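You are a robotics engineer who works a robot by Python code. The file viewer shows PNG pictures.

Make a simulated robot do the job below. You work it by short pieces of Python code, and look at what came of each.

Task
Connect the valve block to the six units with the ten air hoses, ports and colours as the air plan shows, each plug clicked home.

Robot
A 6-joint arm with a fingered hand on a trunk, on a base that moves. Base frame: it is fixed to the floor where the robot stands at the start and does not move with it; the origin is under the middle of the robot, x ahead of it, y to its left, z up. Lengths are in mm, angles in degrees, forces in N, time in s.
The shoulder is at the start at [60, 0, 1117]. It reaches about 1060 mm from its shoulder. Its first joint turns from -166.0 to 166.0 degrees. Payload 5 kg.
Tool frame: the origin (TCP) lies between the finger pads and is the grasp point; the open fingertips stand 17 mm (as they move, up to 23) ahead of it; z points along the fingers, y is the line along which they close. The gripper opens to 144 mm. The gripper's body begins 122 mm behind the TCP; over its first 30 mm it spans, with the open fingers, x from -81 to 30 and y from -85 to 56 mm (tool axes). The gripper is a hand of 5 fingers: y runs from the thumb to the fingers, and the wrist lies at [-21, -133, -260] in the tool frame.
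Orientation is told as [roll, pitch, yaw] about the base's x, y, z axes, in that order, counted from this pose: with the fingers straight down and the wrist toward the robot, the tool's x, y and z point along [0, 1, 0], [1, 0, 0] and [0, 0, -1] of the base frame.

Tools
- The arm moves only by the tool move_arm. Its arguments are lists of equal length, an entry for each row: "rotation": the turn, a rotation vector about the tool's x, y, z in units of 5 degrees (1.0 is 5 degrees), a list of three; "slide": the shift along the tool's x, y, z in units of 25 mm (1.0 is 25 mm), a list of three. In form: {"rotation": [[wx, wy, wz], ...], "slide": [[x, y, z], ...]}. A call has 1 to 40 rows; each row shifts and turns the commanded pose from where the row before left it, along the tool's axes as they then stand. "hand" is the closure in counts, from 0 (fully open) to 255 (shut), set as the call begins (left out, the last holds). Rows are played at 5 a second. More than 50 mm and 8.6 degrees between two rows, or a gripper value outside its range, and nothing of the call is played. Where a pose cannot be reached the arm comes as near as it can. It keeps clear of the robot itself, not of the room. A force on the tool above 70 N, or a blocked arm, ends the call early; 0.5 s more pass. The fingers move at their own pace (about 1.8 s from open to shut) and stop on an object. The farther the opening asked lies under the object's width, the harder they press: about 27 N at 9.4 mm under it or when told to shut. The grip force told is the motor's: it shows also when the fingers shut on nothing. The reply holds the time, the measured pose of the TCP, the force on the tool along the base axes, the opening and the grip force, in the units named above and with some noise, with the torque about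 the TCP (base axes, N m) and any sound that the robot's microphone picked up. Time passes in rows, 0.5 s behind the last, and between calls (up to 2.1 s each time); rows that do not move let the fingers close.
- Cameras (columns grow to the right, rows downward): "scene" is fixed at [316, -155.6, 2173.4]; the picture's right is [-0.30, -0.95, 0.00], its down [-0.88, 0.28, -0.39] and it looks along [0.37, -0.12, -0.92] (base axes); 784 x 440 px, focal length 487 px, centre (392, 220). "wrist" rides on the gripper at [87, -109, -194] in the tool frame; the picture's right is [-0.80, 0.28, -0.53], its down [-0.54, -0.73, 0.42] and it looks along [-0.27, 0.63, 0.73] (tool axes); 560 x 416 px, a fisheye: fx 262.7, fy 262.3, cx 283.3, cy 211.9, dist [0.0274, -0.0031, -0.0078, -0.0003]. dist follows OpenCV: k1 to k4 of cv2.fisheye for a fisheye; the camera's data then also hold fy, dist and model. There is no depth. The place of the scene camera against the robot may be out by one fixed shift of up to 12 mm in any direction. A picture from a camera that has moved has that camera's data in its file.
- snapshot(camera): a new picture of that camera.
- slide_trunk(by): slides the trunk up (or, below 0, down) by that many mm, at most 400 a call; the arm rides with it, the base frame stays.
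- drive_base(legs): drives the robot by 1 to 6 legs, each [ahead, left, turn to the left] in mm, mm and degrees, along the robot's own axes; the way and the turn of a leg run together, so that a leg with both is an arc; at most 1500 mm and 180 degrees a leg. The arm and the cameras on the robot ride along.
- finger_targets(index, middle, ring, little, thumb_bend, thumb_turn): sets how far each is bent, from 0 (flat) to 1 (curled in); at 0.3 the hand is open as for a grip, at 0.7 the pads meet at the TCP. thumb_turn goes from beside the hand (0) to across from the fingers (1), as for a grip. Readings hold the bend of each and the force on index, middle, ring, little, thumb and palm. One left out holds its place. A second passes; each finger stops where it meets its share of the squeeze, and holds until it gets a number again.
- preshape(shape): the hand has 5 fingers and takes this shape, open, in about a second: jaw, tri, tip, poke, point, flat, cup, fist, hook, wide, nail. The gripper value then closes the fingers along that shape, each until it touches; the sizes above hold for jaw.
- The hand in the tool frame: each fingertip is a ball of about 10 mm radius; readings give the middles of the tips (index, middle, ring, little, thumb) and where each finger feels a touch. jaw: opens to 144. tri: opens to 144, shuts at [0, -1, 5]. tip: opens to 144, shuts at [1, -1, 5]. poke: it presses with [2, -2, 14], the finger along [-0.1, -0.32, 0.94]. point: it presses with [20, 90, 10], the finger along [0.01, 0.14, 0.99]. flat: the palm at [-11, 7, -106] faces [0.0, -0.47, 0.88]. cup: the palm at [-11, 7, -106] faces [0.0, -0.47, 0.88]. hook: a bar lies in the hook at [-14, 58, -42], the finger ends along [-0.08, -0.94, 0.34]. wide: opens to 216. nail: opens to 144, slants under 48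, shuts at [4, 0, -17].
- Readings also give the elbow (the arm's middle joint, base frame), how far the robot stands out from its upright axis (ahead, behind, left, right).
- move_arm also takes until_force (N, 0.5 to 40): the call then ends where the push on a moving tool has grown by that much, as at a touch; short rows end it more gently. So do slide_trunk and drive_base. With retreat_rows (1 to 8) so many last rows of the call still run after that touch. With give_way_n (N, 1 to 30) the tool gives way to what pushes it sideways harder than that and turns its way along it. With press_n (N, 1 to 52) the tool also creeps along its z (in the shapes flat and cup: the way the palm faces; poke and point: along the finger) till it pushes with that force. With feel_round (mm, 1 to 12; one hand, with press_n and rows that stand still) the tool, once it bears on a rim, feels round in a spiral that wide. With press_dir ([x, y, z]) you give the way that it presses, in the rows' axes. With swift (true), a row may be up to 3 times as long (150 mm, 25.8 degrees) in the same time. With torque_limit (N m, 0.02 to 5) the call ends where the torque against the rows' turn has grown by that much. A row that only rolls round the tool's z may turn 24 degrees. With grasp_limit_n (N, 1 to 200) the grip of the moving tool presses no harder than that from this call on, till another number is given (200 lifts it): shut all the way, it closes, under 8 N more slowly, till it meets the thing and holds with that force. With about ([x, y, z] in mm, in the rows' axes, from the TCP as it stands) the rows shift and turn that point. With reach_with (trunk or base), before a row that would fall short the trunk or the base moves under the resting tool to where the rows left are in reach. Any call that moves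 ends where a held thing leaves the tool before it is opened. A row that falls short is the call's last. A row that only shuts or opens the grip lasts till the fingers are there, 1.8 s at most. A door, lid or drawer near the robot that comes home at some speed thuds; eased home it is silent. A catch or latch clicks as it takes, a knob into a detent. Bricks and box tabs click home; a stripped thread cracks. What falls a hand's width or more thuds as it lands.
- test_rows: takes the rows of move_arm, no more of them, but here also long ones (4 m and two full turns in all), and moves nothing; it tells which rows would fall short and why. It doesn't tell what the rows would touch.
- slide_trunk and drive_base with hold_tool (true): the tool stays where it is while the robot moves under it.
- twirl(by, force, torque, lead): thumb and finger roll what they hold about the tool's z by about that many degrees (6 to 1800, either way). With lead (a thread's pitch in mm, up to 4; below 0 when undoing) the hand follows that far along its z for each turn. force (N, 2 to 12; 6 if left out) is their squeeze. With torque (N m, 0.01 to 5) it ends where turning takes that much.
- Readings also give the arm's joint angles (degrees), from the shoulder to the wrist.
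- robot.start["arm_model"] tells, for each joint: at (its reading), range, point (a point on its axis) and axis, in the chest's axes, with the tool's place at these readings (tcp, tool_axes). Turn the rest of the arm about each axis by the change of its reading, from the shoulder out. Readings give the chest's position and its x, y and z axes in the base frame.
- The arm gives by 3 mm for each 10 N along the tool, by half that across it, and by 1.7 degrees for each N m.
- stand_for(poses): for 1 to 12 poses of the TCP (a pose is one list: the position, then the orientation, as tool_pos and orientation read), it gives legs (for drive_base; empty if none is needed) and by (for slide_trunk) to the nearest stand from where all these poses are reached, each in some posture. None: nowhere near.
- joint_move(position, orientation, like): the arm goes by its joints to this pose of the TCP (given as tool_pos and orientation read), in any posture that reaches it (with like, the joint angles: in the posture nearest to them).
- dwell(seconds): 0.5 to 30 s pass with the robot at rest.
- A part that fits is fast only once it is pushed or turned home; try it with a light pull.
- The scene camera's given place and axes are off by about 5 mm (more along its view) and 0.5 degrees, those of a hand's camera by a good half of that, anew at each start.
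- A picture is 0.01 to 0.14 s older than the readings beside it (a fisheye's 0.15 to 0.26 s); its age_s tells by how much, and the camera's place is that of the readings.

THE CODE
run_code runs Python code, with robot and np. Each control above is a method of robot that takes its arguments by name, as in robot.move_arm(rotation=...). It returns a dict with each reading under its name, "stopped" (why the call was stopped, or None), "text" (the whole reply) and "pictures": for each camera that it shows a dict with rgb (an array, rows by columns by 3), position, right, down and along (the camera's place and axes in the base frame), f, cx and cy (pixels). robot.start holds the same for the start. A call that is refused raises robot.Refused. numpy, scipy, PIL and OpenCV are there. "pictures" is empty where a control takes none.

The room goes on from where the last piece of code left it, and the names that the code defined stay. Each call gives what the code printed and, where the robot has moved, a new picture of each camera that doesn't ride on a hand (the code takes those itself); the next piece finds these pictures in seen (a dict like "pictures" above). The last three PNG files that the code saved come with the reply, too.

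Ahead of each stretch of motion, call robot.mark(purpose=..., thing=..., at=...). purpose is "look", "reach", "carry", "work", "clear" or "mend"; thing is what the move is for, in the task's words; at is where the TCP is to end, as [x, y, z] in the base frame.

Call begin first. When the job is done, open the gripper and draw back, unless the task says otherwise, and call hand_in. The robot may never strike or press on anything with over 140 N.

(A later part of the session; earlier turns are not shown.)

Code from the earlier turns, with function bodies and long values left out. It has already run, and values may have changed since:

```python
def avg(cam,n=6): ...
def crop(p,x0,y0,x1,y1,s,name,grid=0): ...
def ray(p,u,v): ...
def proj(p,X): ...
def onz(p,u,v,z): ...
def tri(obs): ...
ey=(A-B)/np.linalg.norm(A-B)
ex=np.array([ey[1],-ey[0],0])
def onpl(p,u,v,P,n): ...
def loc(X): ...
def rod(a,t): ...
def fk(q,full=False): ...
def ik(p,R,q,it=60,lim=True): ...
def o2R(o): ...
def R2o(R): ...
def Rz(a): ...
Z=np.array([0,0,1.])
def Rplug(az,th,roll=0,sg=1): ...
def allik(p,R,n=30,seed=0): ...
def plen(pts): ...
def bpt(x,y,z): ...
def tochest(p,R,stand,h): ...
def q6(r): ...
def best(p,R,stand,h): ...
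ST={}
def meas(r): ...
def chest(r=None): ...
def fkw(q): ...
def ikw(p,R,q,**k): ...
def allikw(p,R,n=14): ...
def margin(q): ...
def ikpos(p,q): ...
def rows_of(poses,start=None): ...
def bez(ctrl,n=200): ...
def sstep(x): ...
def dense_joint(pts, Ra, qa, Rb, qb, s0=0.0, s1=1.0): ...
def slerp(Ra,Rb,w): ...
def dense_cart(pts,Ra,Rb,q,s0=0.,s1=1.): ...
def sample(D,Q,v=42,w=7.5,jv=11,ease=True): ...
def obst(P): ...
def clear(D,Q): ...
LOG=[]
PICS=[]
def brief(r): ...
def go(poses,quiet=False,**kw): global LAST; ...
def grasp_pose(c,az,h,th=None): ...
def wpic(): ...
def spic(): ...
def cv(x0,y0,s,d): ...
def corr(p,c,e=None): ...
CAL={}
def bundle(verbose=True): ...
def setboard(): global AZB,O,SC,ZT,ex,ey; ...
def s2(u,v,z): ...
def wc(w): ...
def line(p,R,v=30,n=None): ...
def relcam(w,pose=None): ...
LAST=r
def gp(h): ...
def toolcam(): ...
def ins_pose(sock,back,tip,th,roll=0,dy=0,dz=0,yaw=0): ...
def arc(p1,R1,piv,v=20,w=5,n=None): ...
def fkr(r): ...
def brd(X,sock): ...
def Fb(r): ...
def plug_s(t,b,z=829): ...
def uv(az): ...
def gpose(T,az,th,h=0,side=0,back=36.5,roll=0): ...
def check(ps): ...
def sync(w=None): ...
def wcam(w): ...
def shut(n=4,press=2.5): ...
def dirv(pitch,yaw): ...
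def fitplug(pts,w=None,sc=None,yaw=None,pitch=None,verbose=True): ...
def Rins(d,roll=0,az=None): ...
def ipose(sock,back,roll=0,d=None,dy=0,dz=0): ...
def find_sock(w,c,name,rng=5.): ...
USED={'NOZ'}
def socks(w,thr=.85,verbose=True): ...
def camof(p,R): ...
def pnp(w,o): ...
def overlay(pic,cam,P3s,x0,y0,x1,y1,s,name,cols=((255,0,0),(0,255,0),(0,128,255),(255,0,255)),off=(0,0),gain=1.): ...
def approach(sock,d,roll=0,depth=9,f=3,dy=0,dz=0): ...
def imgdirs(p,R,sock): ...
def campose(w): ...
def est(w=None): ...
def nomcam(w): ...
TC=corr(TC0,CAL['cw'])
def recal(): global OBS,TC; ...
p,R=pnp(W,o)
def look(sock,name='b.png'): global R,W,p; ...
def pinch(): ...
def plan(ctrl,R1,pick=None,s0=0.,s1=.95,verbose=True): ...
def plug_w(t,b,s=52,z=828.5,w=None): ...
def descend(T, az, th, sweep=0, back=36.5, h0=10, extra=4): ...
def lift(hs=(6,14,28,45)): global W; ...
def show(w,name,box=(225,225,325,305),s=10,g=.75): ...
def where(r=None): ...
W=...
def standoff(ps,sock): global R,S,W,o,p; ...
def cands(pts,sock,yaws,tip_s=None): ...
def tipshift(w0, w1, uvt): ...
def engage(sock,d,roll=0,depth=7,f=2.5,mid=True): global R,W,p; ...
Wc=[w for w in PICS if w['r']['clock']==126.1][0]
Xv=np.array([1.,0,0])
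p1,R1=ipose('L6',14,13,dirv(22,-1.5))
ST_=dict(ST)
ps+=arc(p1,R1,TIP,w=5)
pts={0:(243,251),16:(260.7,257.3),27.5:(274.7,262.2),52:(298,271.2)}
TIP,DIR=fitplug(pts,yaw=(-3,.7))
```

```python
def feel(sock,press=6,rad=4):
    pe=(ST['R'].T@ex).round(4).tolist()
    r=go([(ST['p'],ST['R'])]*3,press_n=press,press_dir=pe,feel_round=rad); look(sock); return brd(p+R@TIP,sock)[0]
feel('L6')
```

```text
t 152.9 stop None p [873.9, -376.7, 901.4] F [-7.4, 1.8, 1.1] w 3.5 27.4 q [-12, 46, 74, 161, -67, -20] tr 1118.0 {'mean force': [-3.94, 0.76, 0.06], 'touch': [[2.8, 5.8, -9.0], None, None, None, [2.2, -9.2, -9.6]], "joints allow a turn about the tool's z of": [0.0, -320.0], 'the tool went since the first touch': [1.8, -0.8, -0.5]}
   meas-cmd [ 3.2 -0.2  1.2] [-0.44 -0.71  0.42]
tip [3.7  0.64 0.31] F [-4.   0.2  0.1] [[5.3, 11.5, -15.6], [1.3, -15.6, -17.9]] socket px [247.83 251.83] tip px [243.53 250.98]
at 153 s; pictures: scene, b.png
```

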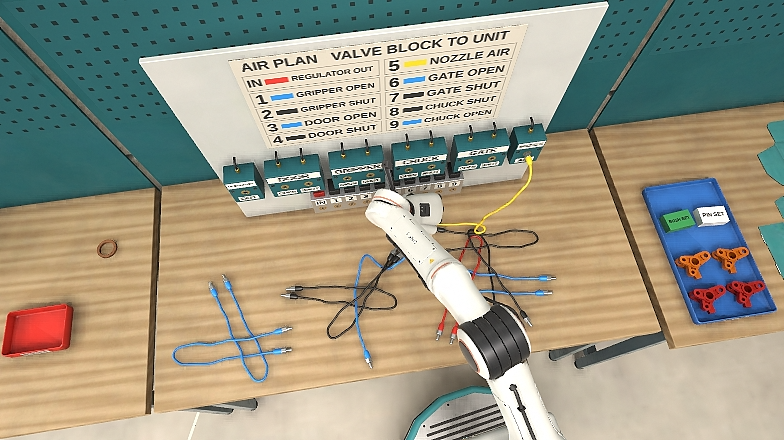

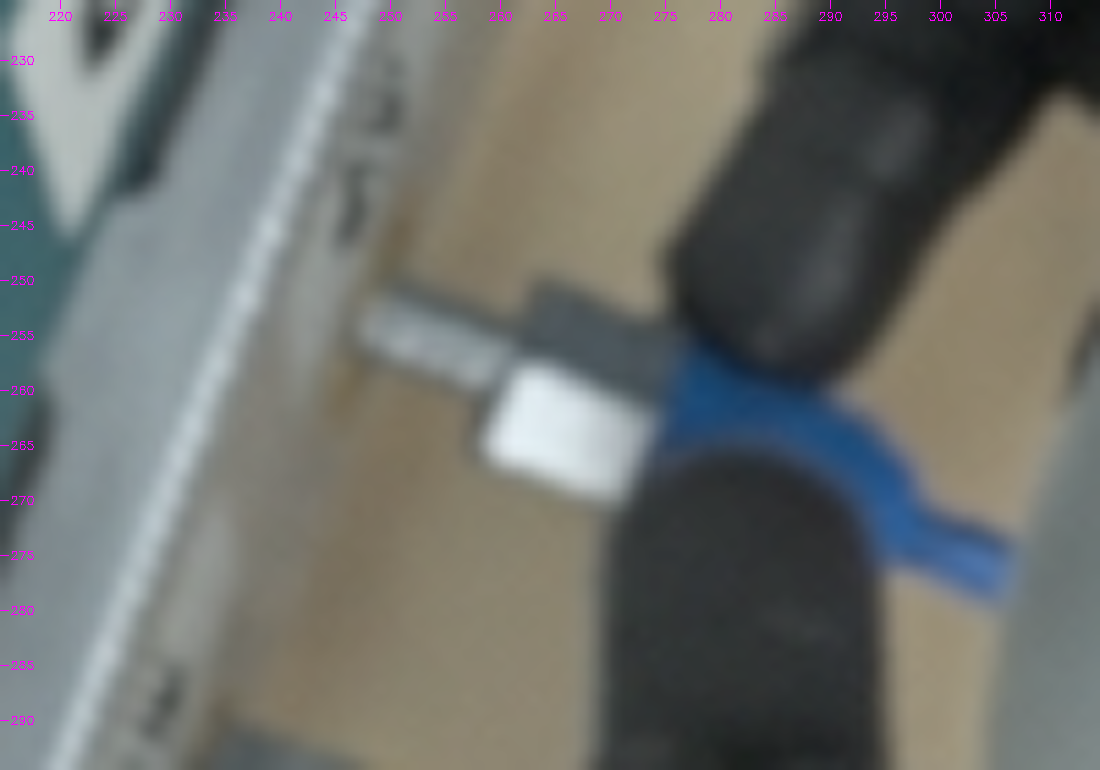

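```python
def push(sock,d_end=None,roll=0,f=20,over=5.5):
    global p,R
    pin=pinch(); pin=pin+DIR*((TIP-DIR*36-pin)@DIR)   # a point of the plug's axis 36 mm behind its tip
    X0=p+R@pin; e=brd(X0,sock); s_in=brd(p+R@TIP,sock)[0]; L=16-s_in+over; R1=R if d_end is None else Rins(d_end,roll)
    print('pinch',e,'push',round(L,1))
    ST['p'],ST['R']=p,R; n=int(np.ceil(L/2.5)); ps=[]
    for i in range(1,n+1):
        s=L*i/n; Rk=slerp(R,R1,min(1,s/max(L-over-1,3))); ps.append((X0+ex*s-(ey*e[1]+Z*e[2])*min(1,s/5)-Rk@pin,Rk))
    r=go(ps,until_force=f); look(sock); print('pinch',brd(p+R@pin,sock),'camera',brd(p+R@TC['position'],sock))
    return 'snap' in str(r.get('heard',''))
def tug(sock,want=5):
    F=Fb(LAST)[0]; d=min(9,(want-F)/2.4); p0=ST['p'].copy(); R_=ST['R']
    if LAST['stopped']: d=min(d,4)
    r=go([(p0-ex*d*k,R_) for k in (.5,1)]); F=Fb(r)[0]; print('pull',F)
    if F>2.5: USED.add(sock)
    return F
if push('L6',dirv(27,-1.5),13): tug('L6'); look('L6','a.png')
```

```text
pinch [-32.11   0.38  -3.38] push 17.8
t 154.9 stop None p [886.2, -381.1, 905.0] F [-22.1, 2.3, 3.7] w 4.5 27.0 q [-12, 47, 75, 158, -64, -16] tr 1117.9 {'touch': [[0.5, 6.5, -8.3], None, None, None, [-1.6, -8.0, -10.8]], "joints allow a turn about the tool's z of": [0.0, -310.0]}
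   meas-cmd [-6.32 -0.36 -0.38] [ 0.15  0.22 -0.21]
pnp 1 [-0.48  0.42 -0.96 -0.01 -0.03 -0.01] rms 0.01
tip [14.72 -1.4   4.5 ] F [-22.2  -1.    3.7] [[3.5, 12.1, -16.0], [-3.9, -14.7, -18.5]] socket px [259.45 258.96] tip px [243.53 250.98]
pinch [-20.77  -0.99  -1.51] camera [-24.78  58.87 219.95]
at 155 s; pictures: scene, b.png
```

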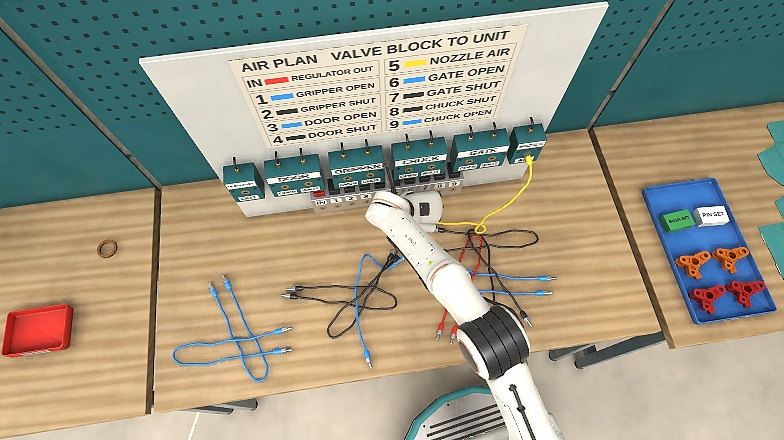

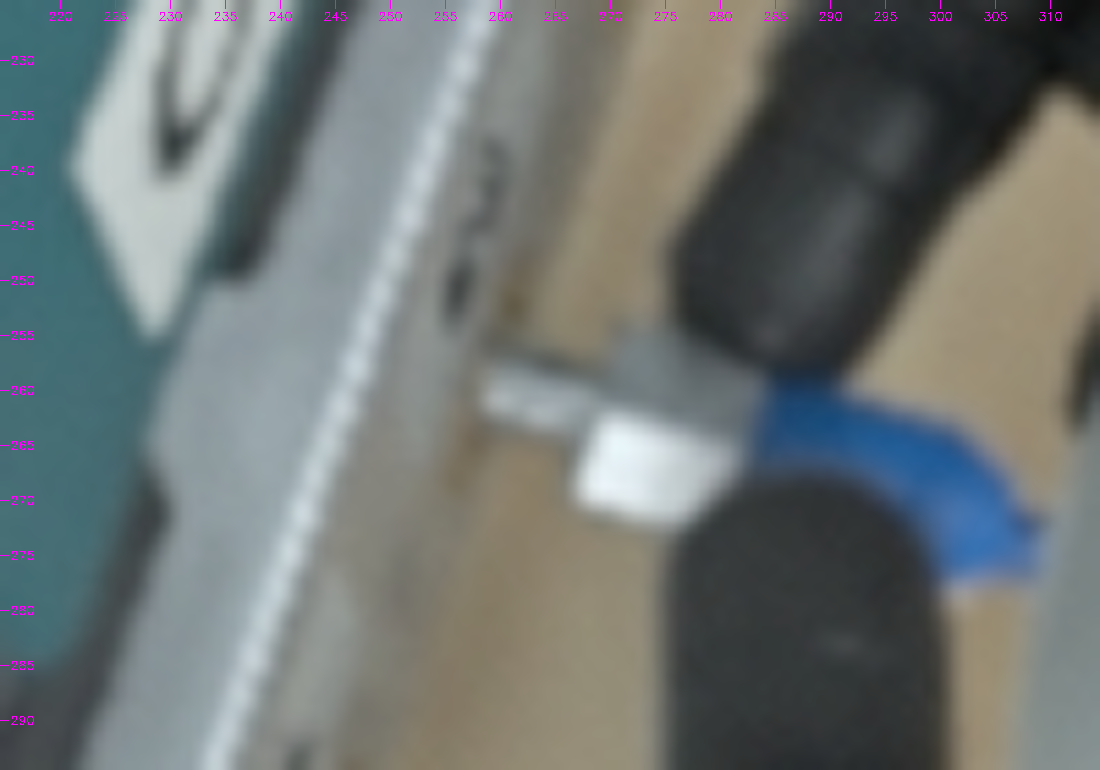

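```python
robot.mark(purpose='mend',thing='blue hose plug into valve port 6',at=(CAL['P']['L6']-25*ex).round().tolist())
p0=ST['p'].copy(); R_=ST['R']
r=go([(p0-ex*5,R_),(p0-ex*9,R_),(p0-ex*9.5+Z*1+ey*.7,R_),(p0-ex*9.5+Z*1+ey*.7,R_)],grasp_limit_n=3)
look('L6','a.png'); print(brd(p+R@pinch(),'L6'))
```

```text
t 156.9 stop None p [884.3, -380.5, 903.8] F [-1.1, -1.2, 1.5] w 4.6 3.2 q [-12, 46, 76, 157, -64, -16] tr 1116.9 {'touch': [[5.3, 4.9, -7.4], None, None, None, [1.0, -8.7, -11.2]], "joints allow a turn about the tool's z of": [0.0, -310.0]}
   meas-cmd [ 1.07 -1.87 -2.58] [0.23 0.11 0.07]
pnp 2 [ 0.87 -0.38  0.47  0.01  0.06  0.05] rms 0.02
tip [14.26 -1.6   5.42] F [-0.9 -1.4  1.5] [[5.5, 12.2, -14.6], [0.5, -16.9, -17.3]] socket px [258.9  259.33] tip px [243.53 250.98]
[-18.21  -1.19   0.12]
at 157 s; pictures: scene, a.png
```

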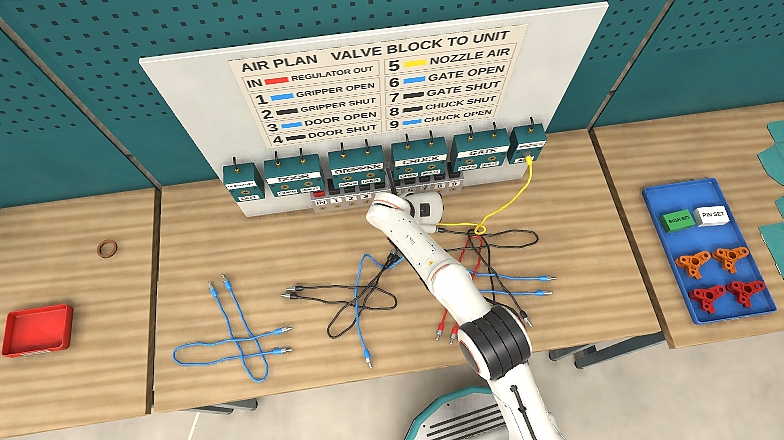

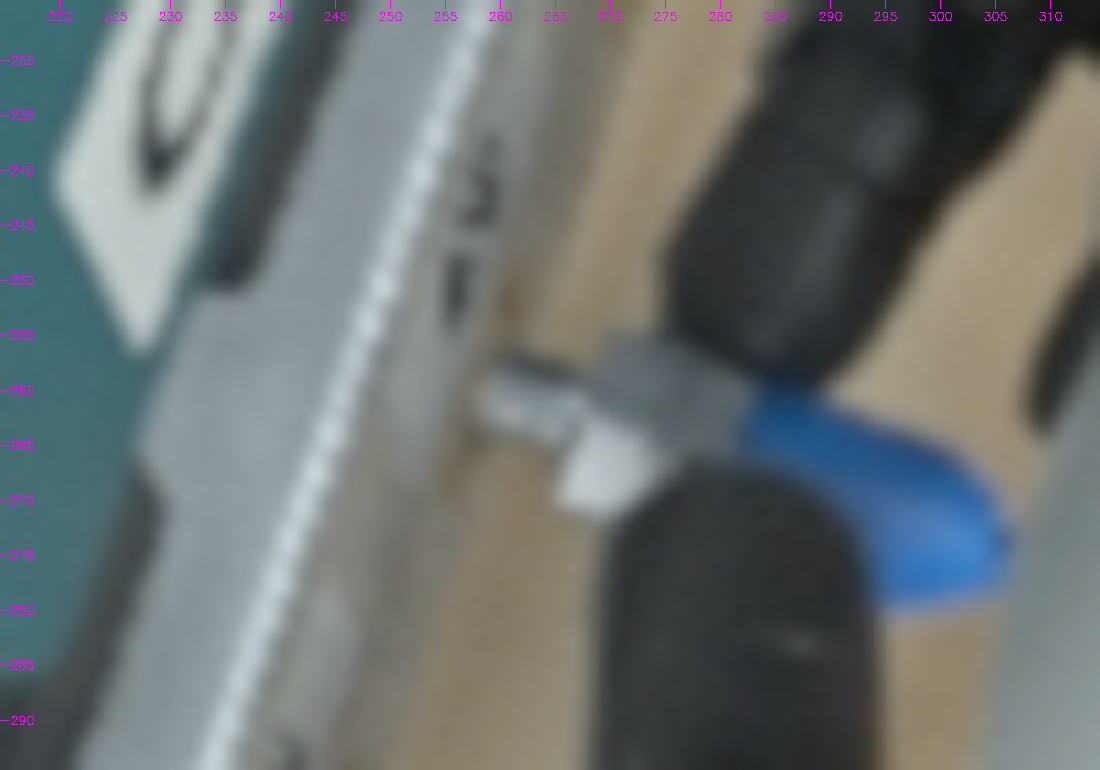

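```python
def axis_overlay(sock,name='b.png'):
    w=dict(W); w['rgb']=np.clip(255*(W['rgb']/255.)**.7,0,255).astype(np.uint8); t=LAST.get('touch')
    overlay(w,camof(p,R),[[CAL['P'][sock]-ex*s for s in range(0,50,5)],np.array(LAST['fingertips'])[[0,4]]@R.T+p]+([np.array([t[0],t[4]])@R.T+p] if t and t[0] and t[4] else []),230,230,320,300,12,name)
axis_overlay('L6'); print(imgdirs(p,R,'L6')); crop(W,0,0,560,416,2,'a.png')
```

```text
[[-1.09 -0.34]
 [-0.36  1.05]
 [-0.03 -0.32]]
at 157 s; pictures: b.png, a.png
```

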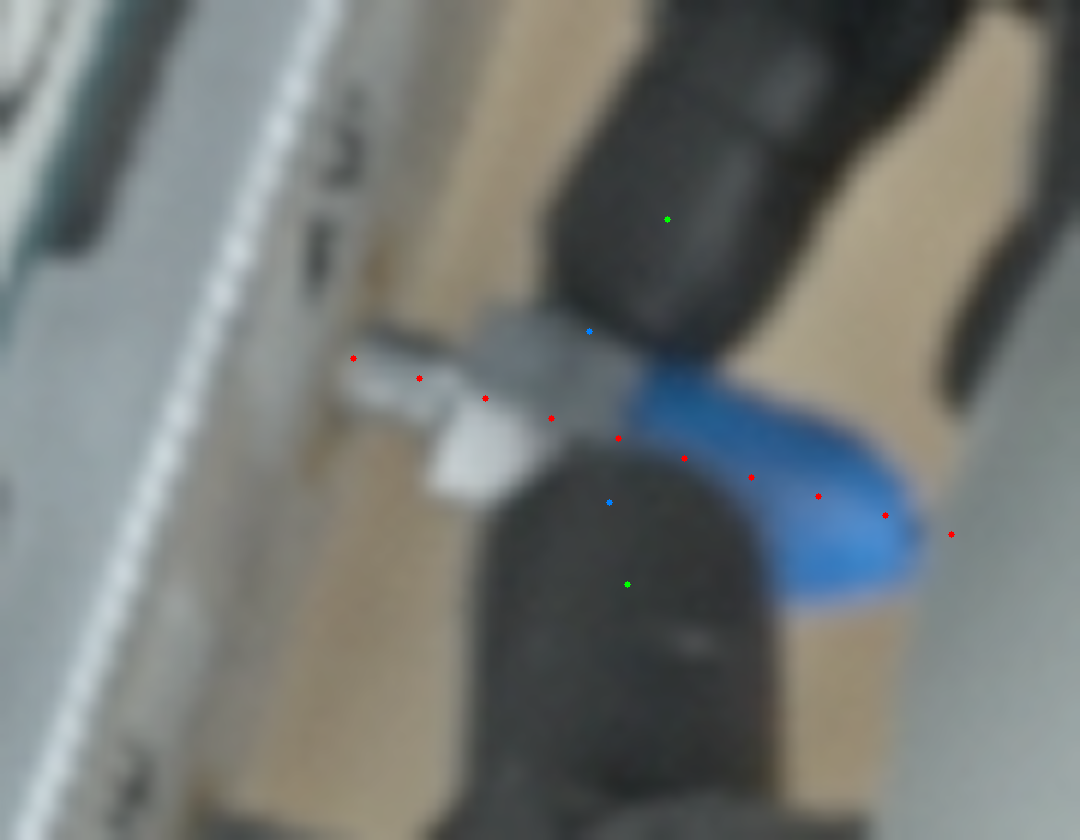

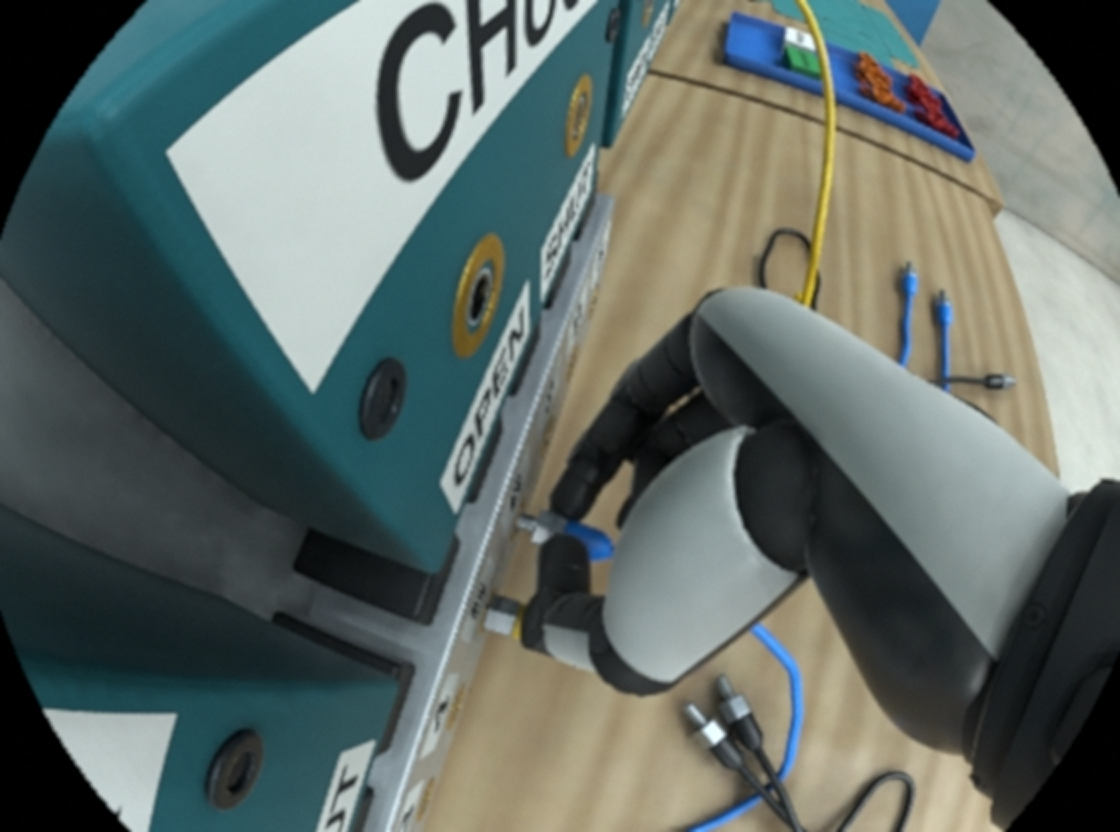

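```python
ST['p'],ST['R']=p,R; p0=p.copy(); R_=R
r=go([(p0-Z*1,R_),(p0-ex*6-Z*3+ey*.7,R_),(p0-ex*12-Z*5+ey*1.3,R_)],hand=232)
look('L6','a.png')
r=go([(ST['p'],R_)]*2,hand=255,grasp_limit_n=10)
look('L6'); print(brd(p+R@pinch(),'L6')); axis_overlay('L6')
```

```text
t 158.0 stop None p [873.0, -376.7, 898.6] F [-0.7, -0.9, 0.8] w 13.3 0.2 q [-13, 45, 79, 156, -62, -14] tr 1116.8 {'touch': [None, None, None, None, [0.8, -36.9, -10.8]], "joints allow a turn about the tool's z of": [10.0, -310.0]}
   meas-cmd [-0.79  1.15 -1.13] [ 0.02 -0.08  0.1 ]
pnp 4 [ 0.54 -0.49  0.04 -0.02 -0.05 -0.01] rms 0.16
tip [ 2.36  0.64 -0.68] F [-0.6 -1.   0.8] [[4.8, 17.9, -15.0], [1.7, -20.3, -18.3]] socket px [246.3  250.88] tip px [243.53 250.98]
t 159.9 stop None p [872.7, -376.7, 898.7] F [-1.4, 0.0, 0.6] w 8.3 10.0 q [-13, 44, 79, 156, -62, -14] tr 1116.8 {'mean force': [-0.95, -0.05, 0.06], 'touch': [[5.9, 6.4, -18.2], None, None, None, [4.0, -9.9, -20.2]], "joints allow a turn about the tool's z of": [10.0, -310.0]}
   meas-cmd [-1.09  1.15 -1.03] [ 0.02 -0.08  0.1 ]
pnp 4 [ 0.35 -0.47 -0.41 -0.06  0.02 -0.01] rms 0.14
tip [ 1.99  0.58 -0.81] F [-0.9 -0.2  0.1] [[3.9, 12.7, -14.6], [2.4, -17.6, -18.4]] socket px [245.85 250.77] tip px [243.53 250.98]
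[-33.34  -1.28   3.2 ]
at 160 s; pictures: scene, a.png, b.png
```

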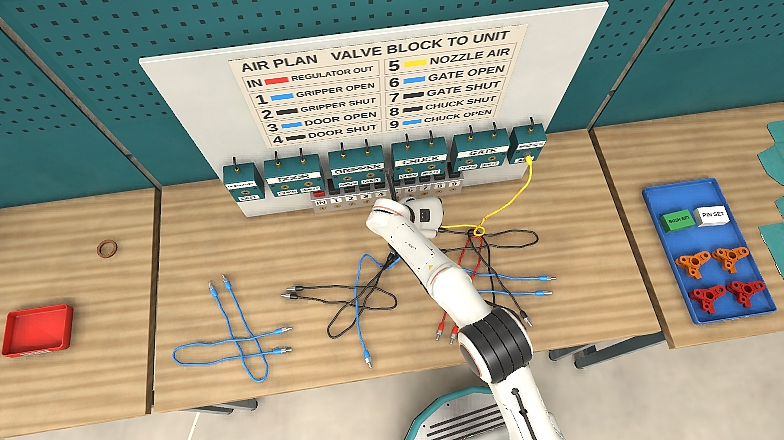

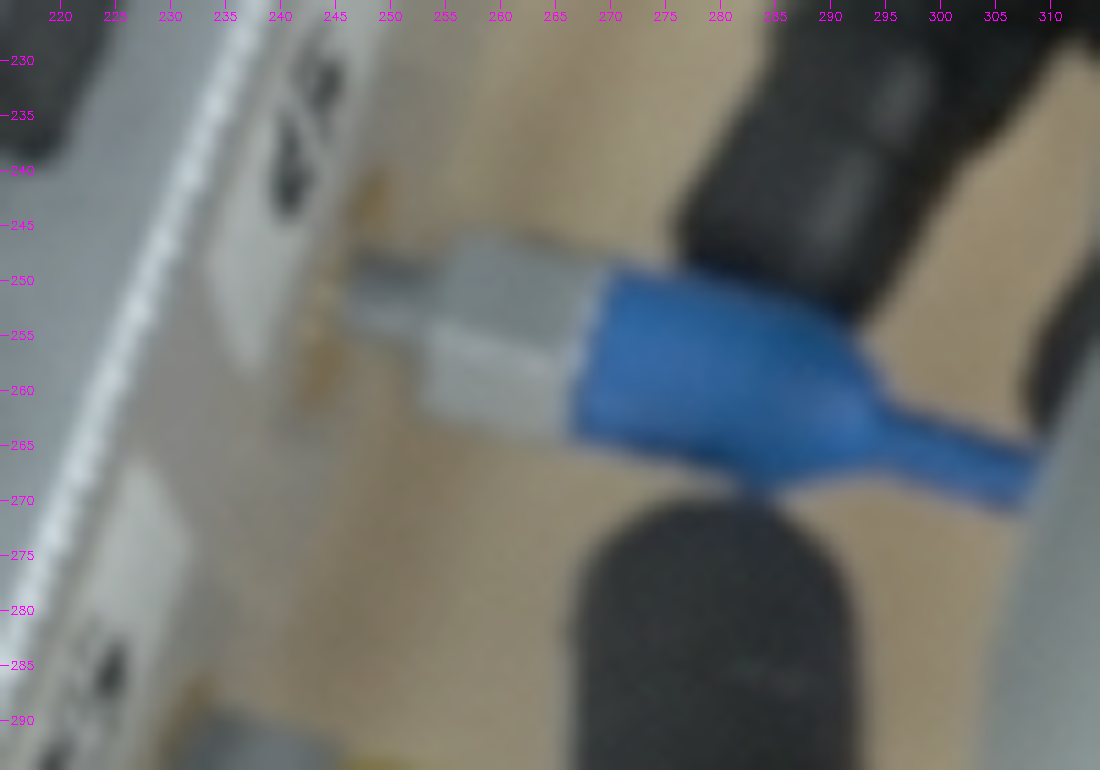

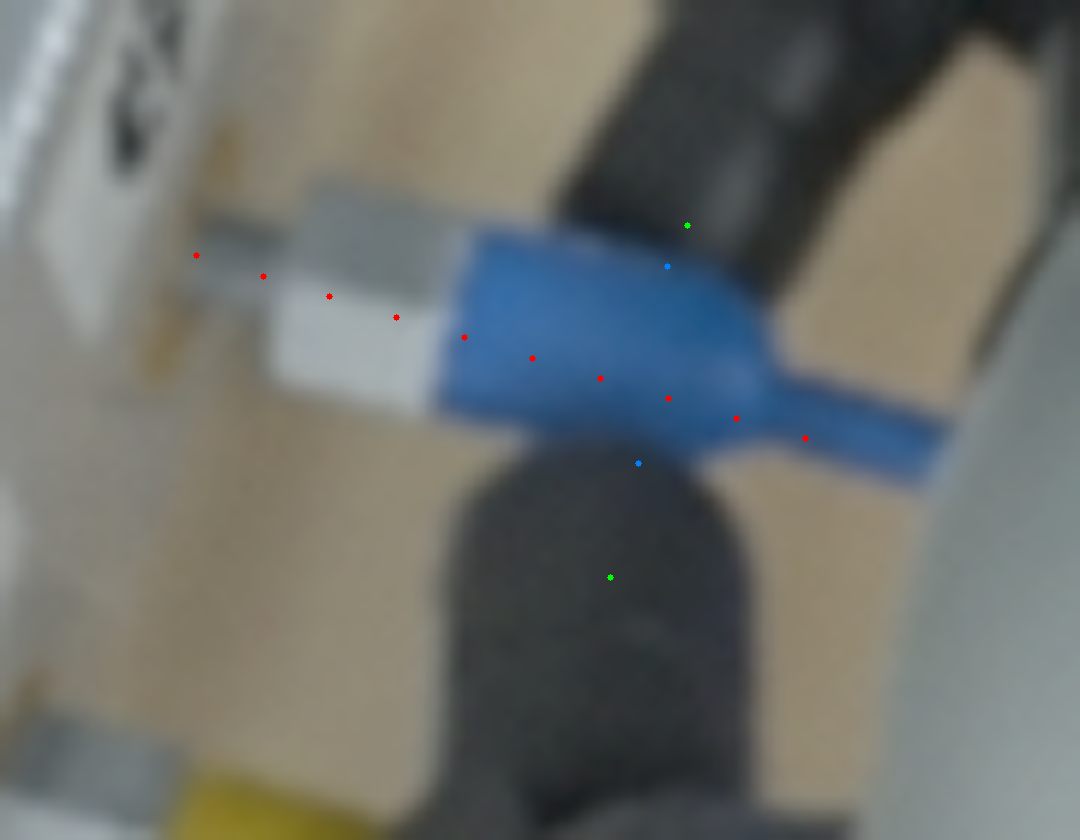

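```python
robot.mark(purpose='work',thing='blue hose plug into valve port 6',at=(CAL['P']['L6']-25*ex).round().tolist())
p0=ST['p'].copy(); R_=ST['R']
r=go([(p0+ex*s+(ey*1-Z*1.2)*min(1,(s+1)/3),R_) for s in (0,2,4,6,8,10,12,13.5)],until_force=18,grasp_limit_n=200)
look('L6'); print(brd(p+R@pinch(),'L6'),brd(p+R@TC['position'],'L6')); axis_overlay('L6')
if 'snap' in str(r.get('heard')): tug('L6')
```

```text
t 161.8 stop stopped in row 7: the force on the tool changed by as much as was asked; the commanded pose now lies on the row's line, as far along as the tool got p [876.1, -375.6, 895.1] F [-6.1, 1.3, -1.1] w 7.6 26.9 q [-13, 45, 78, 156, -62, -14] tr 1116.9 {'touch': [[6.5, 6.7, -18.4], None, None, None, [3.1, -10.6, -22.0]], "joints allow a turn about the tool's z of": [0.0, -310.0], 'stopped in row 7': "the force on the tool changed by as much as was asked; the commanded pose now lies on the row's line, as far along as the tool got"}
   meas-cmd [-11.18   3.28  -3.43] [ 0.18 -0.31 -0.05]
pnp 3 [ 0.51 -0.04  0.25  0.02 -0.02 -0.04] rms 0.02
tip [ 4.77  2.04 -3.28] F [-6.2  0.4 -1.1] [[5.1, 11.6, -16.1], [0.4, -13.9, -19.4]] socket px [249.27 249.27] tip px [243.53 250.98]
[-31.15   0.28   1.48] [-35.98  60.92 212.32]
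at 162 s; pictures: scene, b.png
```

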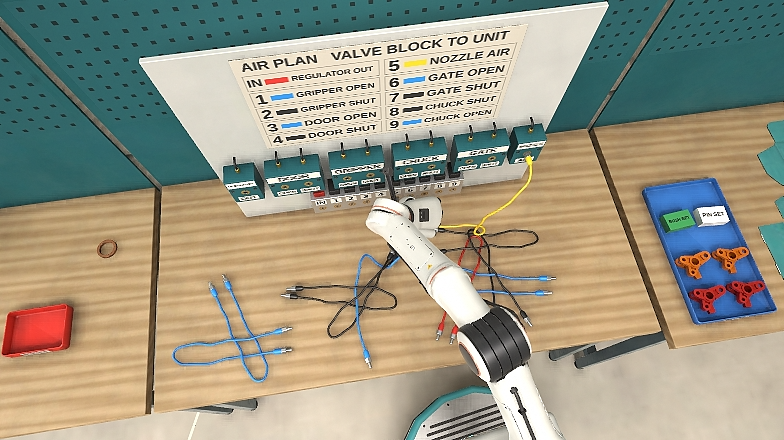

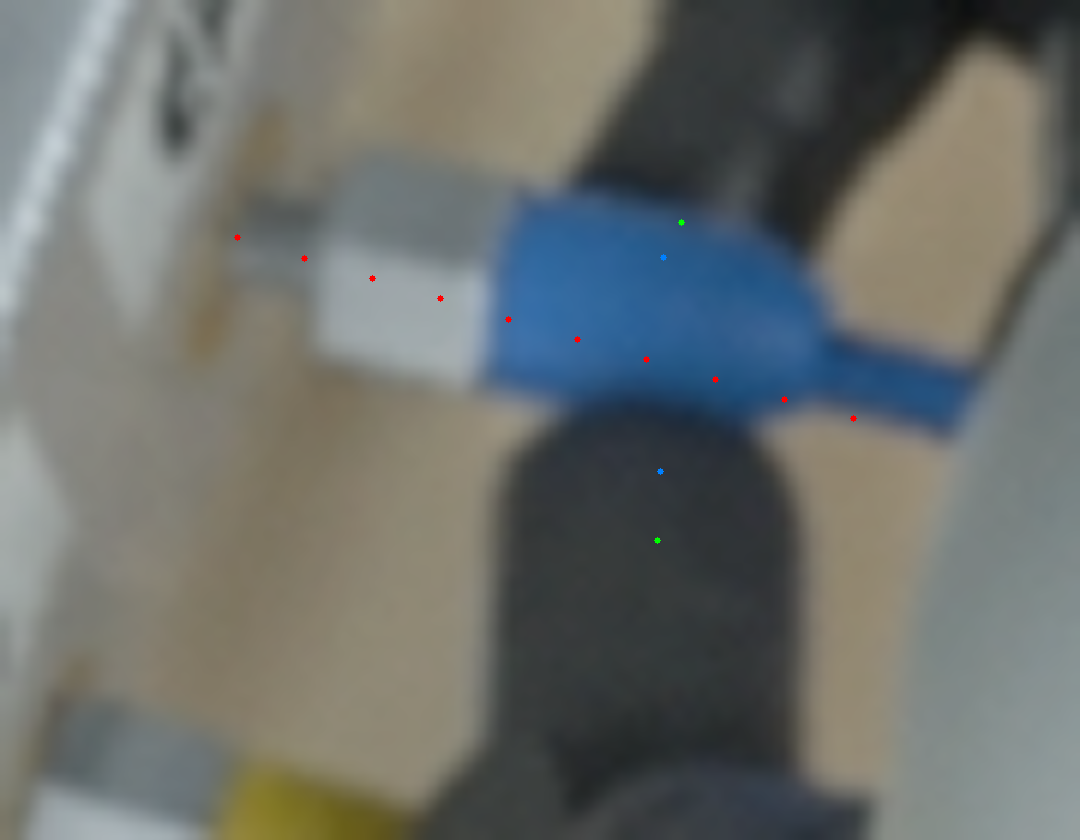

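```python
def line_of_force(r,sock):
    F=np.array(r['force']); M=np.array(r['wrist_torque'])*1000; p_,R_=meas(r)
    X=p_+np.cross(F,M)/(F@F); X=X+F*((CAL['P'][sock]-20*ex-X)@ex)/(F@ex); return brd(X,sock).round()
for r in LOG[-7:]: print(r['clock'],r['force'],r['wrist_torque'],line_of_force(r,'L6'))
print('neighbour axis in tool',[(R.T@(CAL['P']['L5']-ex*s-p)).round(1) for s in(20,30,36)])
show(W,'a.png',(215,225,335,345),8)
```

```text
133.5 [0.5, -0.1, 1.5] [0.08, 0.05, 0.01] [-20.  40. 143.]
152.9 [-7.4, 1.8, 1.1] [-0.01, -0.06, 0.03] [-20.   5.  -6.]
154.9 [-22.1, 2.3, 3.7] [-0.03, -0.14, -0.07] [-20.  -4.  -2.]
156.9 [-1.1, -1.2, 1.5] [0.04, -0.01, 0.04] [-20.  31. -12.]
158.0 [-0.7, -0.9, 0.8] [0.07, 0.0, -0.01] [-20.  43.   4.]
159.9 [-1.4, 0.0, 0.6] [0.0, -0.01, 0.0] [-20.   3. -13.]
161.8 [-6.1, 1.3, -1.1] [0.09, -0.09, -0.03] [-20.  -5.  -7.]
neighbour axis in tool [array([  8.6, -42.7,  -5.7]), array([ -0.3, -42.4, -10.3]), array([ -5.6, -42.2, -13. ])]
at 162 s; pictures: a.png
```

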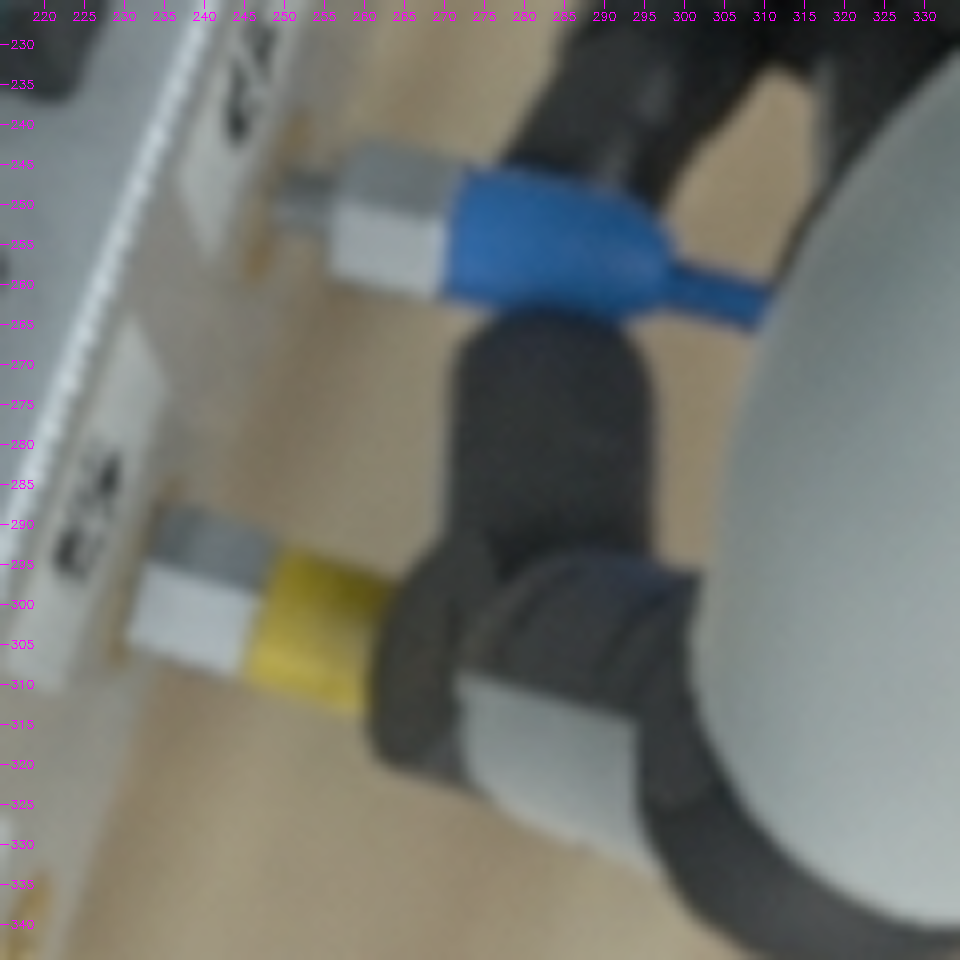

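```python
p0=ST['p'].copy(); R_=ST['R']
r=go([(p0-ex*1.5+ey*2,R_),(p0-ex*1.5+ey*3.5,R_)],quiet=True); look('L6'); axis_overlay('L6','a.png')
p0=ST['p'].copy()
r=go([(p0+ex*s,R_) for s in (2,4,6,8,10,12,14)],until_force=24)
look('L6'); print(brd(p+R@pinch(),'L6')); axis_overlay('L6')
if 'snap' in str(r.get('heard')): tug('L6')
```

```text
pnp 5 [ 0.02 -1.06  0.41 -0.25 -0.13 -0.02] rms 0.14
tip [ 4.61  2.58 -3.14] F [-2.9 -4.9  0.6] [[5.1, 11.6, -16.1], [2.0, -14.4, -21.1]] socket px [249.32 248.69] tip px [243.53 250.98]
t 164.5 stop stopped in row 7: the force on the tool changed by as much as was asked; the commanded pose now lies on the row's line, as far along as the tool got p [878.8, -373.5, 895.1] F [-10.1, -0.6, 0.2] w 6.6 27.3 q [-13, 45, 78, 156, -62, -14] tr 1116.9 {'touch': [[5.6, 7.1, -18.6], None, None, None, [1.4, -15.0, -22.3]], "joints allow a turn about the tool's z of": [0.0, -310.0], 'stopped in row 7': "the force on the tool changed by as much as was asked; the commanded pose now lies on the row's line, as far along as the tool got"}
   meas-cmd [-10.18   0.51   0.  ] [ 0.57 -0.2   0.08]
pnp 3 [ 0.12 -0.42  0.13  0.03 -0.1  -0.08] rms 0.03
tip [ 6.68  3.8  -3.83] F [-9.9 -2.1  0.2] [[5.1, 11.6, -16.1], [0.7, -11.4, -21.6]] socket px [251.99 247.87] tip px [243.53 250.98]
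[-30.48   3.98   0.9 ]
at 165 s; pictures: scene, a.png, b.png
```

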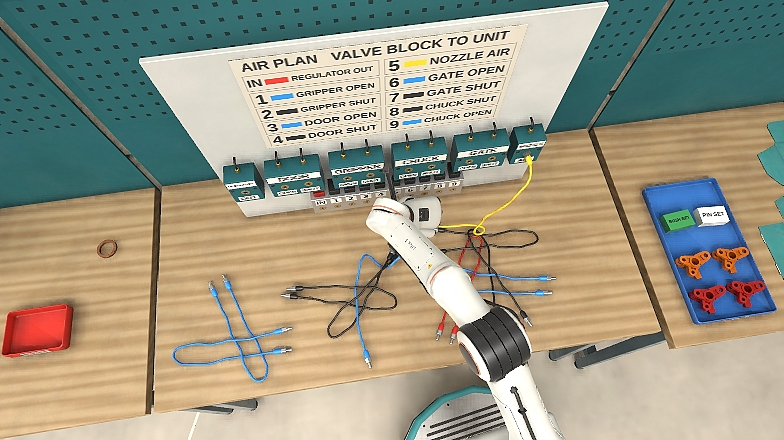

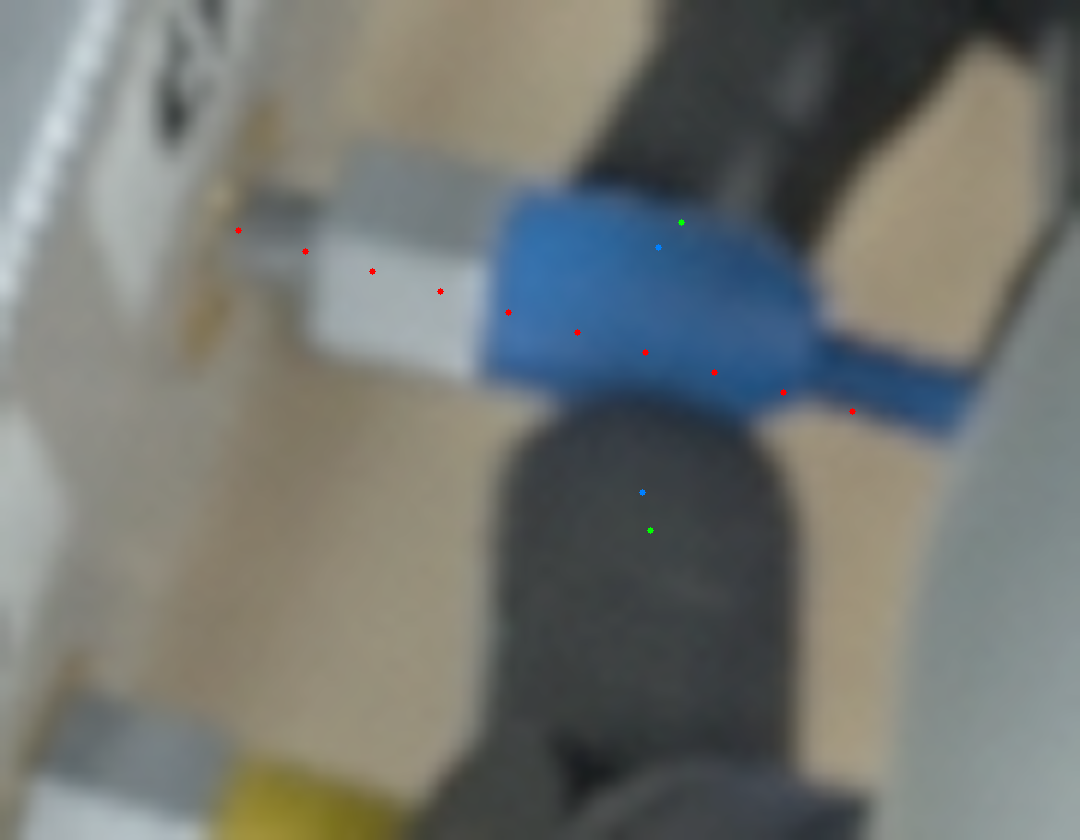

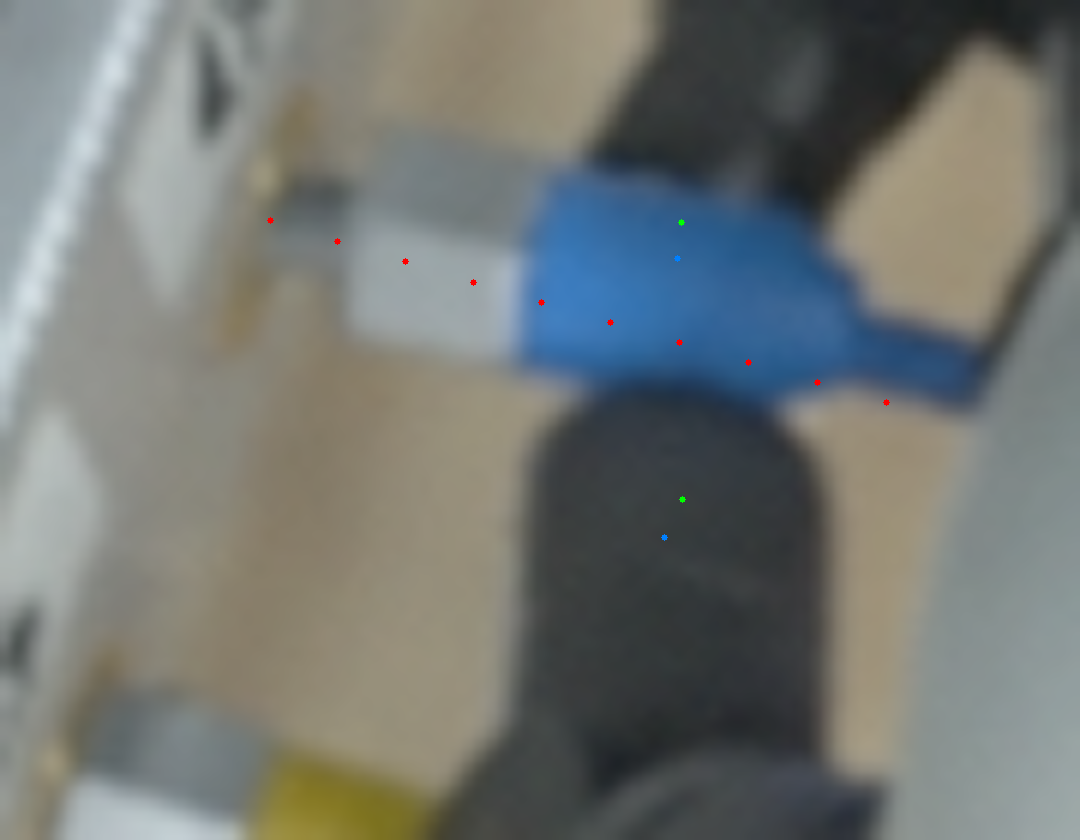

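```python
robot.mark(purpose='mend',thing='blue hose plug into valve port 6',at=(CAL['P']['L6']-28*ex).round().tolist())
BM=np.array([3.6,-2.4,-16.6])
def ballpose(sock,s,th,roll,yaw=0):
    R1=Rins(dirv(th,yaw),roll); return CAL['P'][sock]-ex*s-R1@BM,R1
for th_,ro in[(27,26),(30,26),(33,26)]: print(ikw(*ballpose('L6',20,th_,ro),ST['q']))
ST['p'],ST['R']=p+ex*3-ey*1,R
p1,R1=ballpose('L6',28,30,26)
ps=[(p-ex*1,R)]; ST_=dict(ST); ST['p']=p-ex*1; ps+=arc(p1,R1,BM,w=4); ST.update(ST_)
r=go(ps+[ps[-1]],hand=232)
look('L6'); print(brd(p+R@BM,'L6')); axis_overlay('L6')
```

```text
(array([ -7.84,  42.29,  81.42, 164.  , -49.38, -27.6 ]), False)
(array([ -8.39,  41.45,  83.91, 159.62, -46.24, -22.64]), True)
(array([ -8.97,  40.79,  86.21, 154.26, -43.49, -16.94]), True)
t 166.9 stop None p [878.7, -372.2, 899.5] F [0.7, -0.4, 0.1] w 12.3 0.0 q [-9, 41, 85, 159, -48, -21] tr 1116.9 {'touch': [[5.6, 7.7, -18.1], None, None, None, [3.3, -9.3, -17.7]], "joints allow a turn about the tool's z of": [0.0, -320.0]}
   meas-cmd [-1.75  2.12  0.57] [-0.89  0.78 -0.4 ]
pnp 5 [ 0.28 -0.19  0.02 -0.1   0.02 -0.05] rms 0.08
tip [6.26 3.22 1.94] F [ 0.8 -0.3  0.1] [[3.9, 15.3, -16.0], [2.8, -18.7, -16.2]] socket px [251.86 249.78] tip px [243.53 250.98]
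[-29.1    2.62   1.32]
at 167 s; pictures: scene, b.png
```

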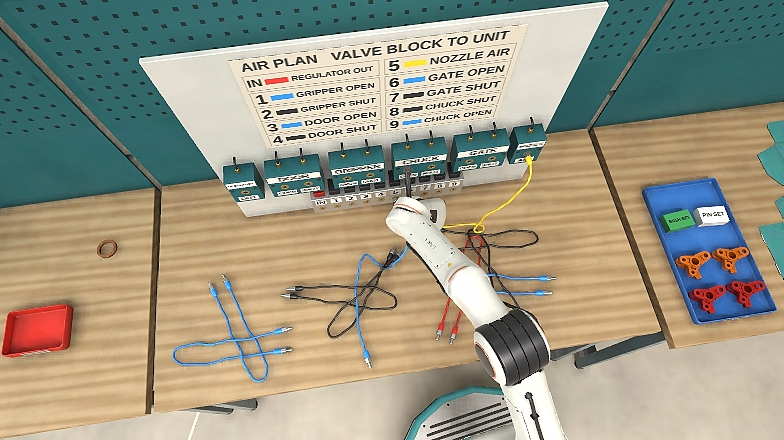

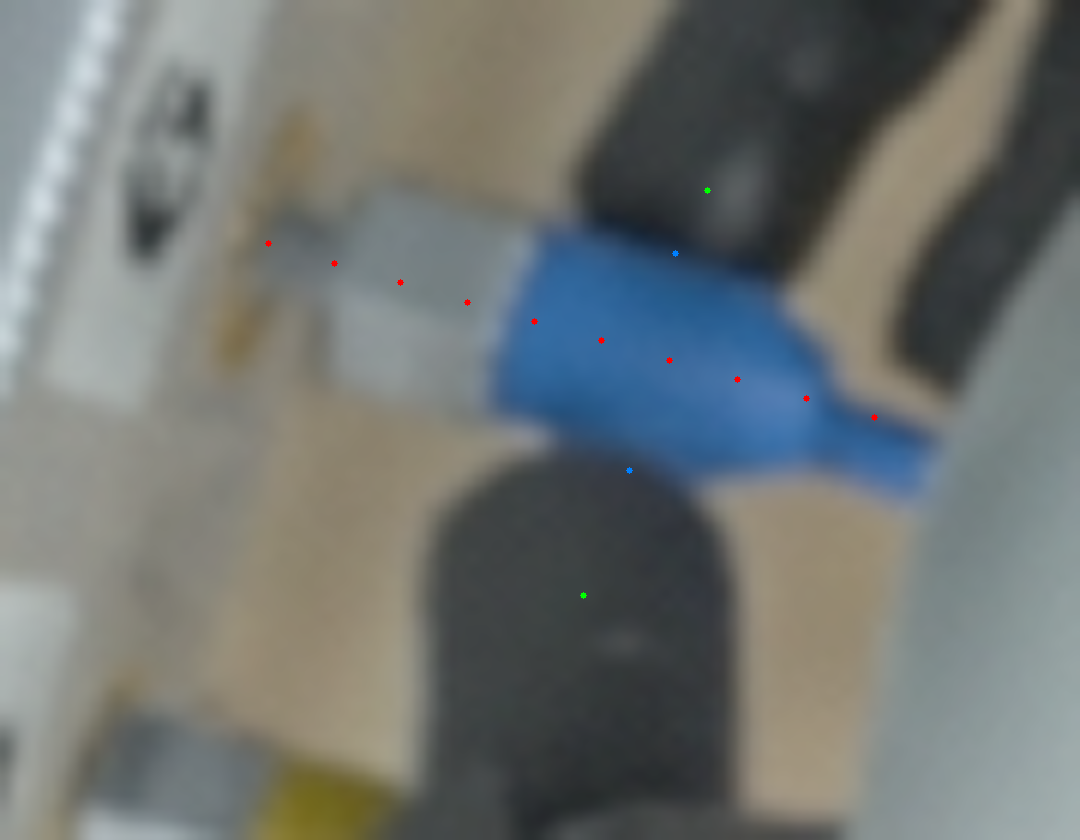

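```python
print(brd(p+R@pinch(),'L6'))
robot.mark(purpose='work',thing='blue hose plug into valve port 6',at=(CAL['P']['L6']-22*ex).round().tolist())
ST['p'],ST['R']=p,R; p0=p-ey*1.2-Z*1.8; R_=R
r=go([(p0,R_)]*2,hand=255); look('L6'); axis_overlay('L6','a.png'); print(brd(p+R@pinch(),'L6'))
r=go([(p0+ex*s,R_) for s in (2,4,6,8,10,12,13.5)],until_force=24)
look('L6'); print(brd(p+R@pinch(),'L6')); axis_overlay('L6')
if 'snap' in str(r.get('heard')): tug('L6')
```

```text
[-29.02   0.52   2.05]
t 167.8 stop None p [878.2, -371.2, 897.9] F [-1.0, 0.2, -0.3] w 11.2 27.1 q [-9, 41, 85, 159, -48, -21] tr 1116.9 {'touch': [[4.9, 6.9, -18.9], None, None, None, [4.4, -8.2, -19.7]], "joints allow a turn about the tool's z of": [0.0, -320.0]}
   meas-cmd [-1.21  1.85 -0.41] [0.08 0.15 0.08]
pnp 5 [ 0.81 -0.56 -0.3  -0.02  0.01  0.08] rms 0.09
tip [ 6.37  2.83 -0.23] F [-1.   0.  -0.3] [[4.4, 14.5, -17.0], [2.5, -14.9, -19.5]] socket px [251.43 249.92] tip px [243.53 250.98]
[-29.42  -0.62   1.05]
t 169.8 stop None p [884.6, -372.0, 895.8] F [-18.3, 4.1, 1.1] w 11.9 27.1 q [-9, 42, 83, 160, -48, -21] tr 1118.2 {'touch': [[5.0, 7.7, -18.4], None, None, None, [1.8, -9.6, -19.5]], "joints allow a turn about the tool's z of": [0.0, -320.0]}
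   meas-cmd [-8.16  3.07 -2.51] [ 0.25 -0.07 -0.11]
pnp 5 [-1.36 -0.82 -0.36 -0.2   0.02 -0.05] rms 0.12
tip [10.25  2.03 -1.83] F [-18.7   1.3   1.1] [[5.1, 13.9, -17.7], [1.0, -15.8, -19.6]] socket px [255.13 251.81] tip px [243.53 250.98]
[-26.47  -0.62  -1.35]
at 170 s; pictures: scene, a.png, b.png
```

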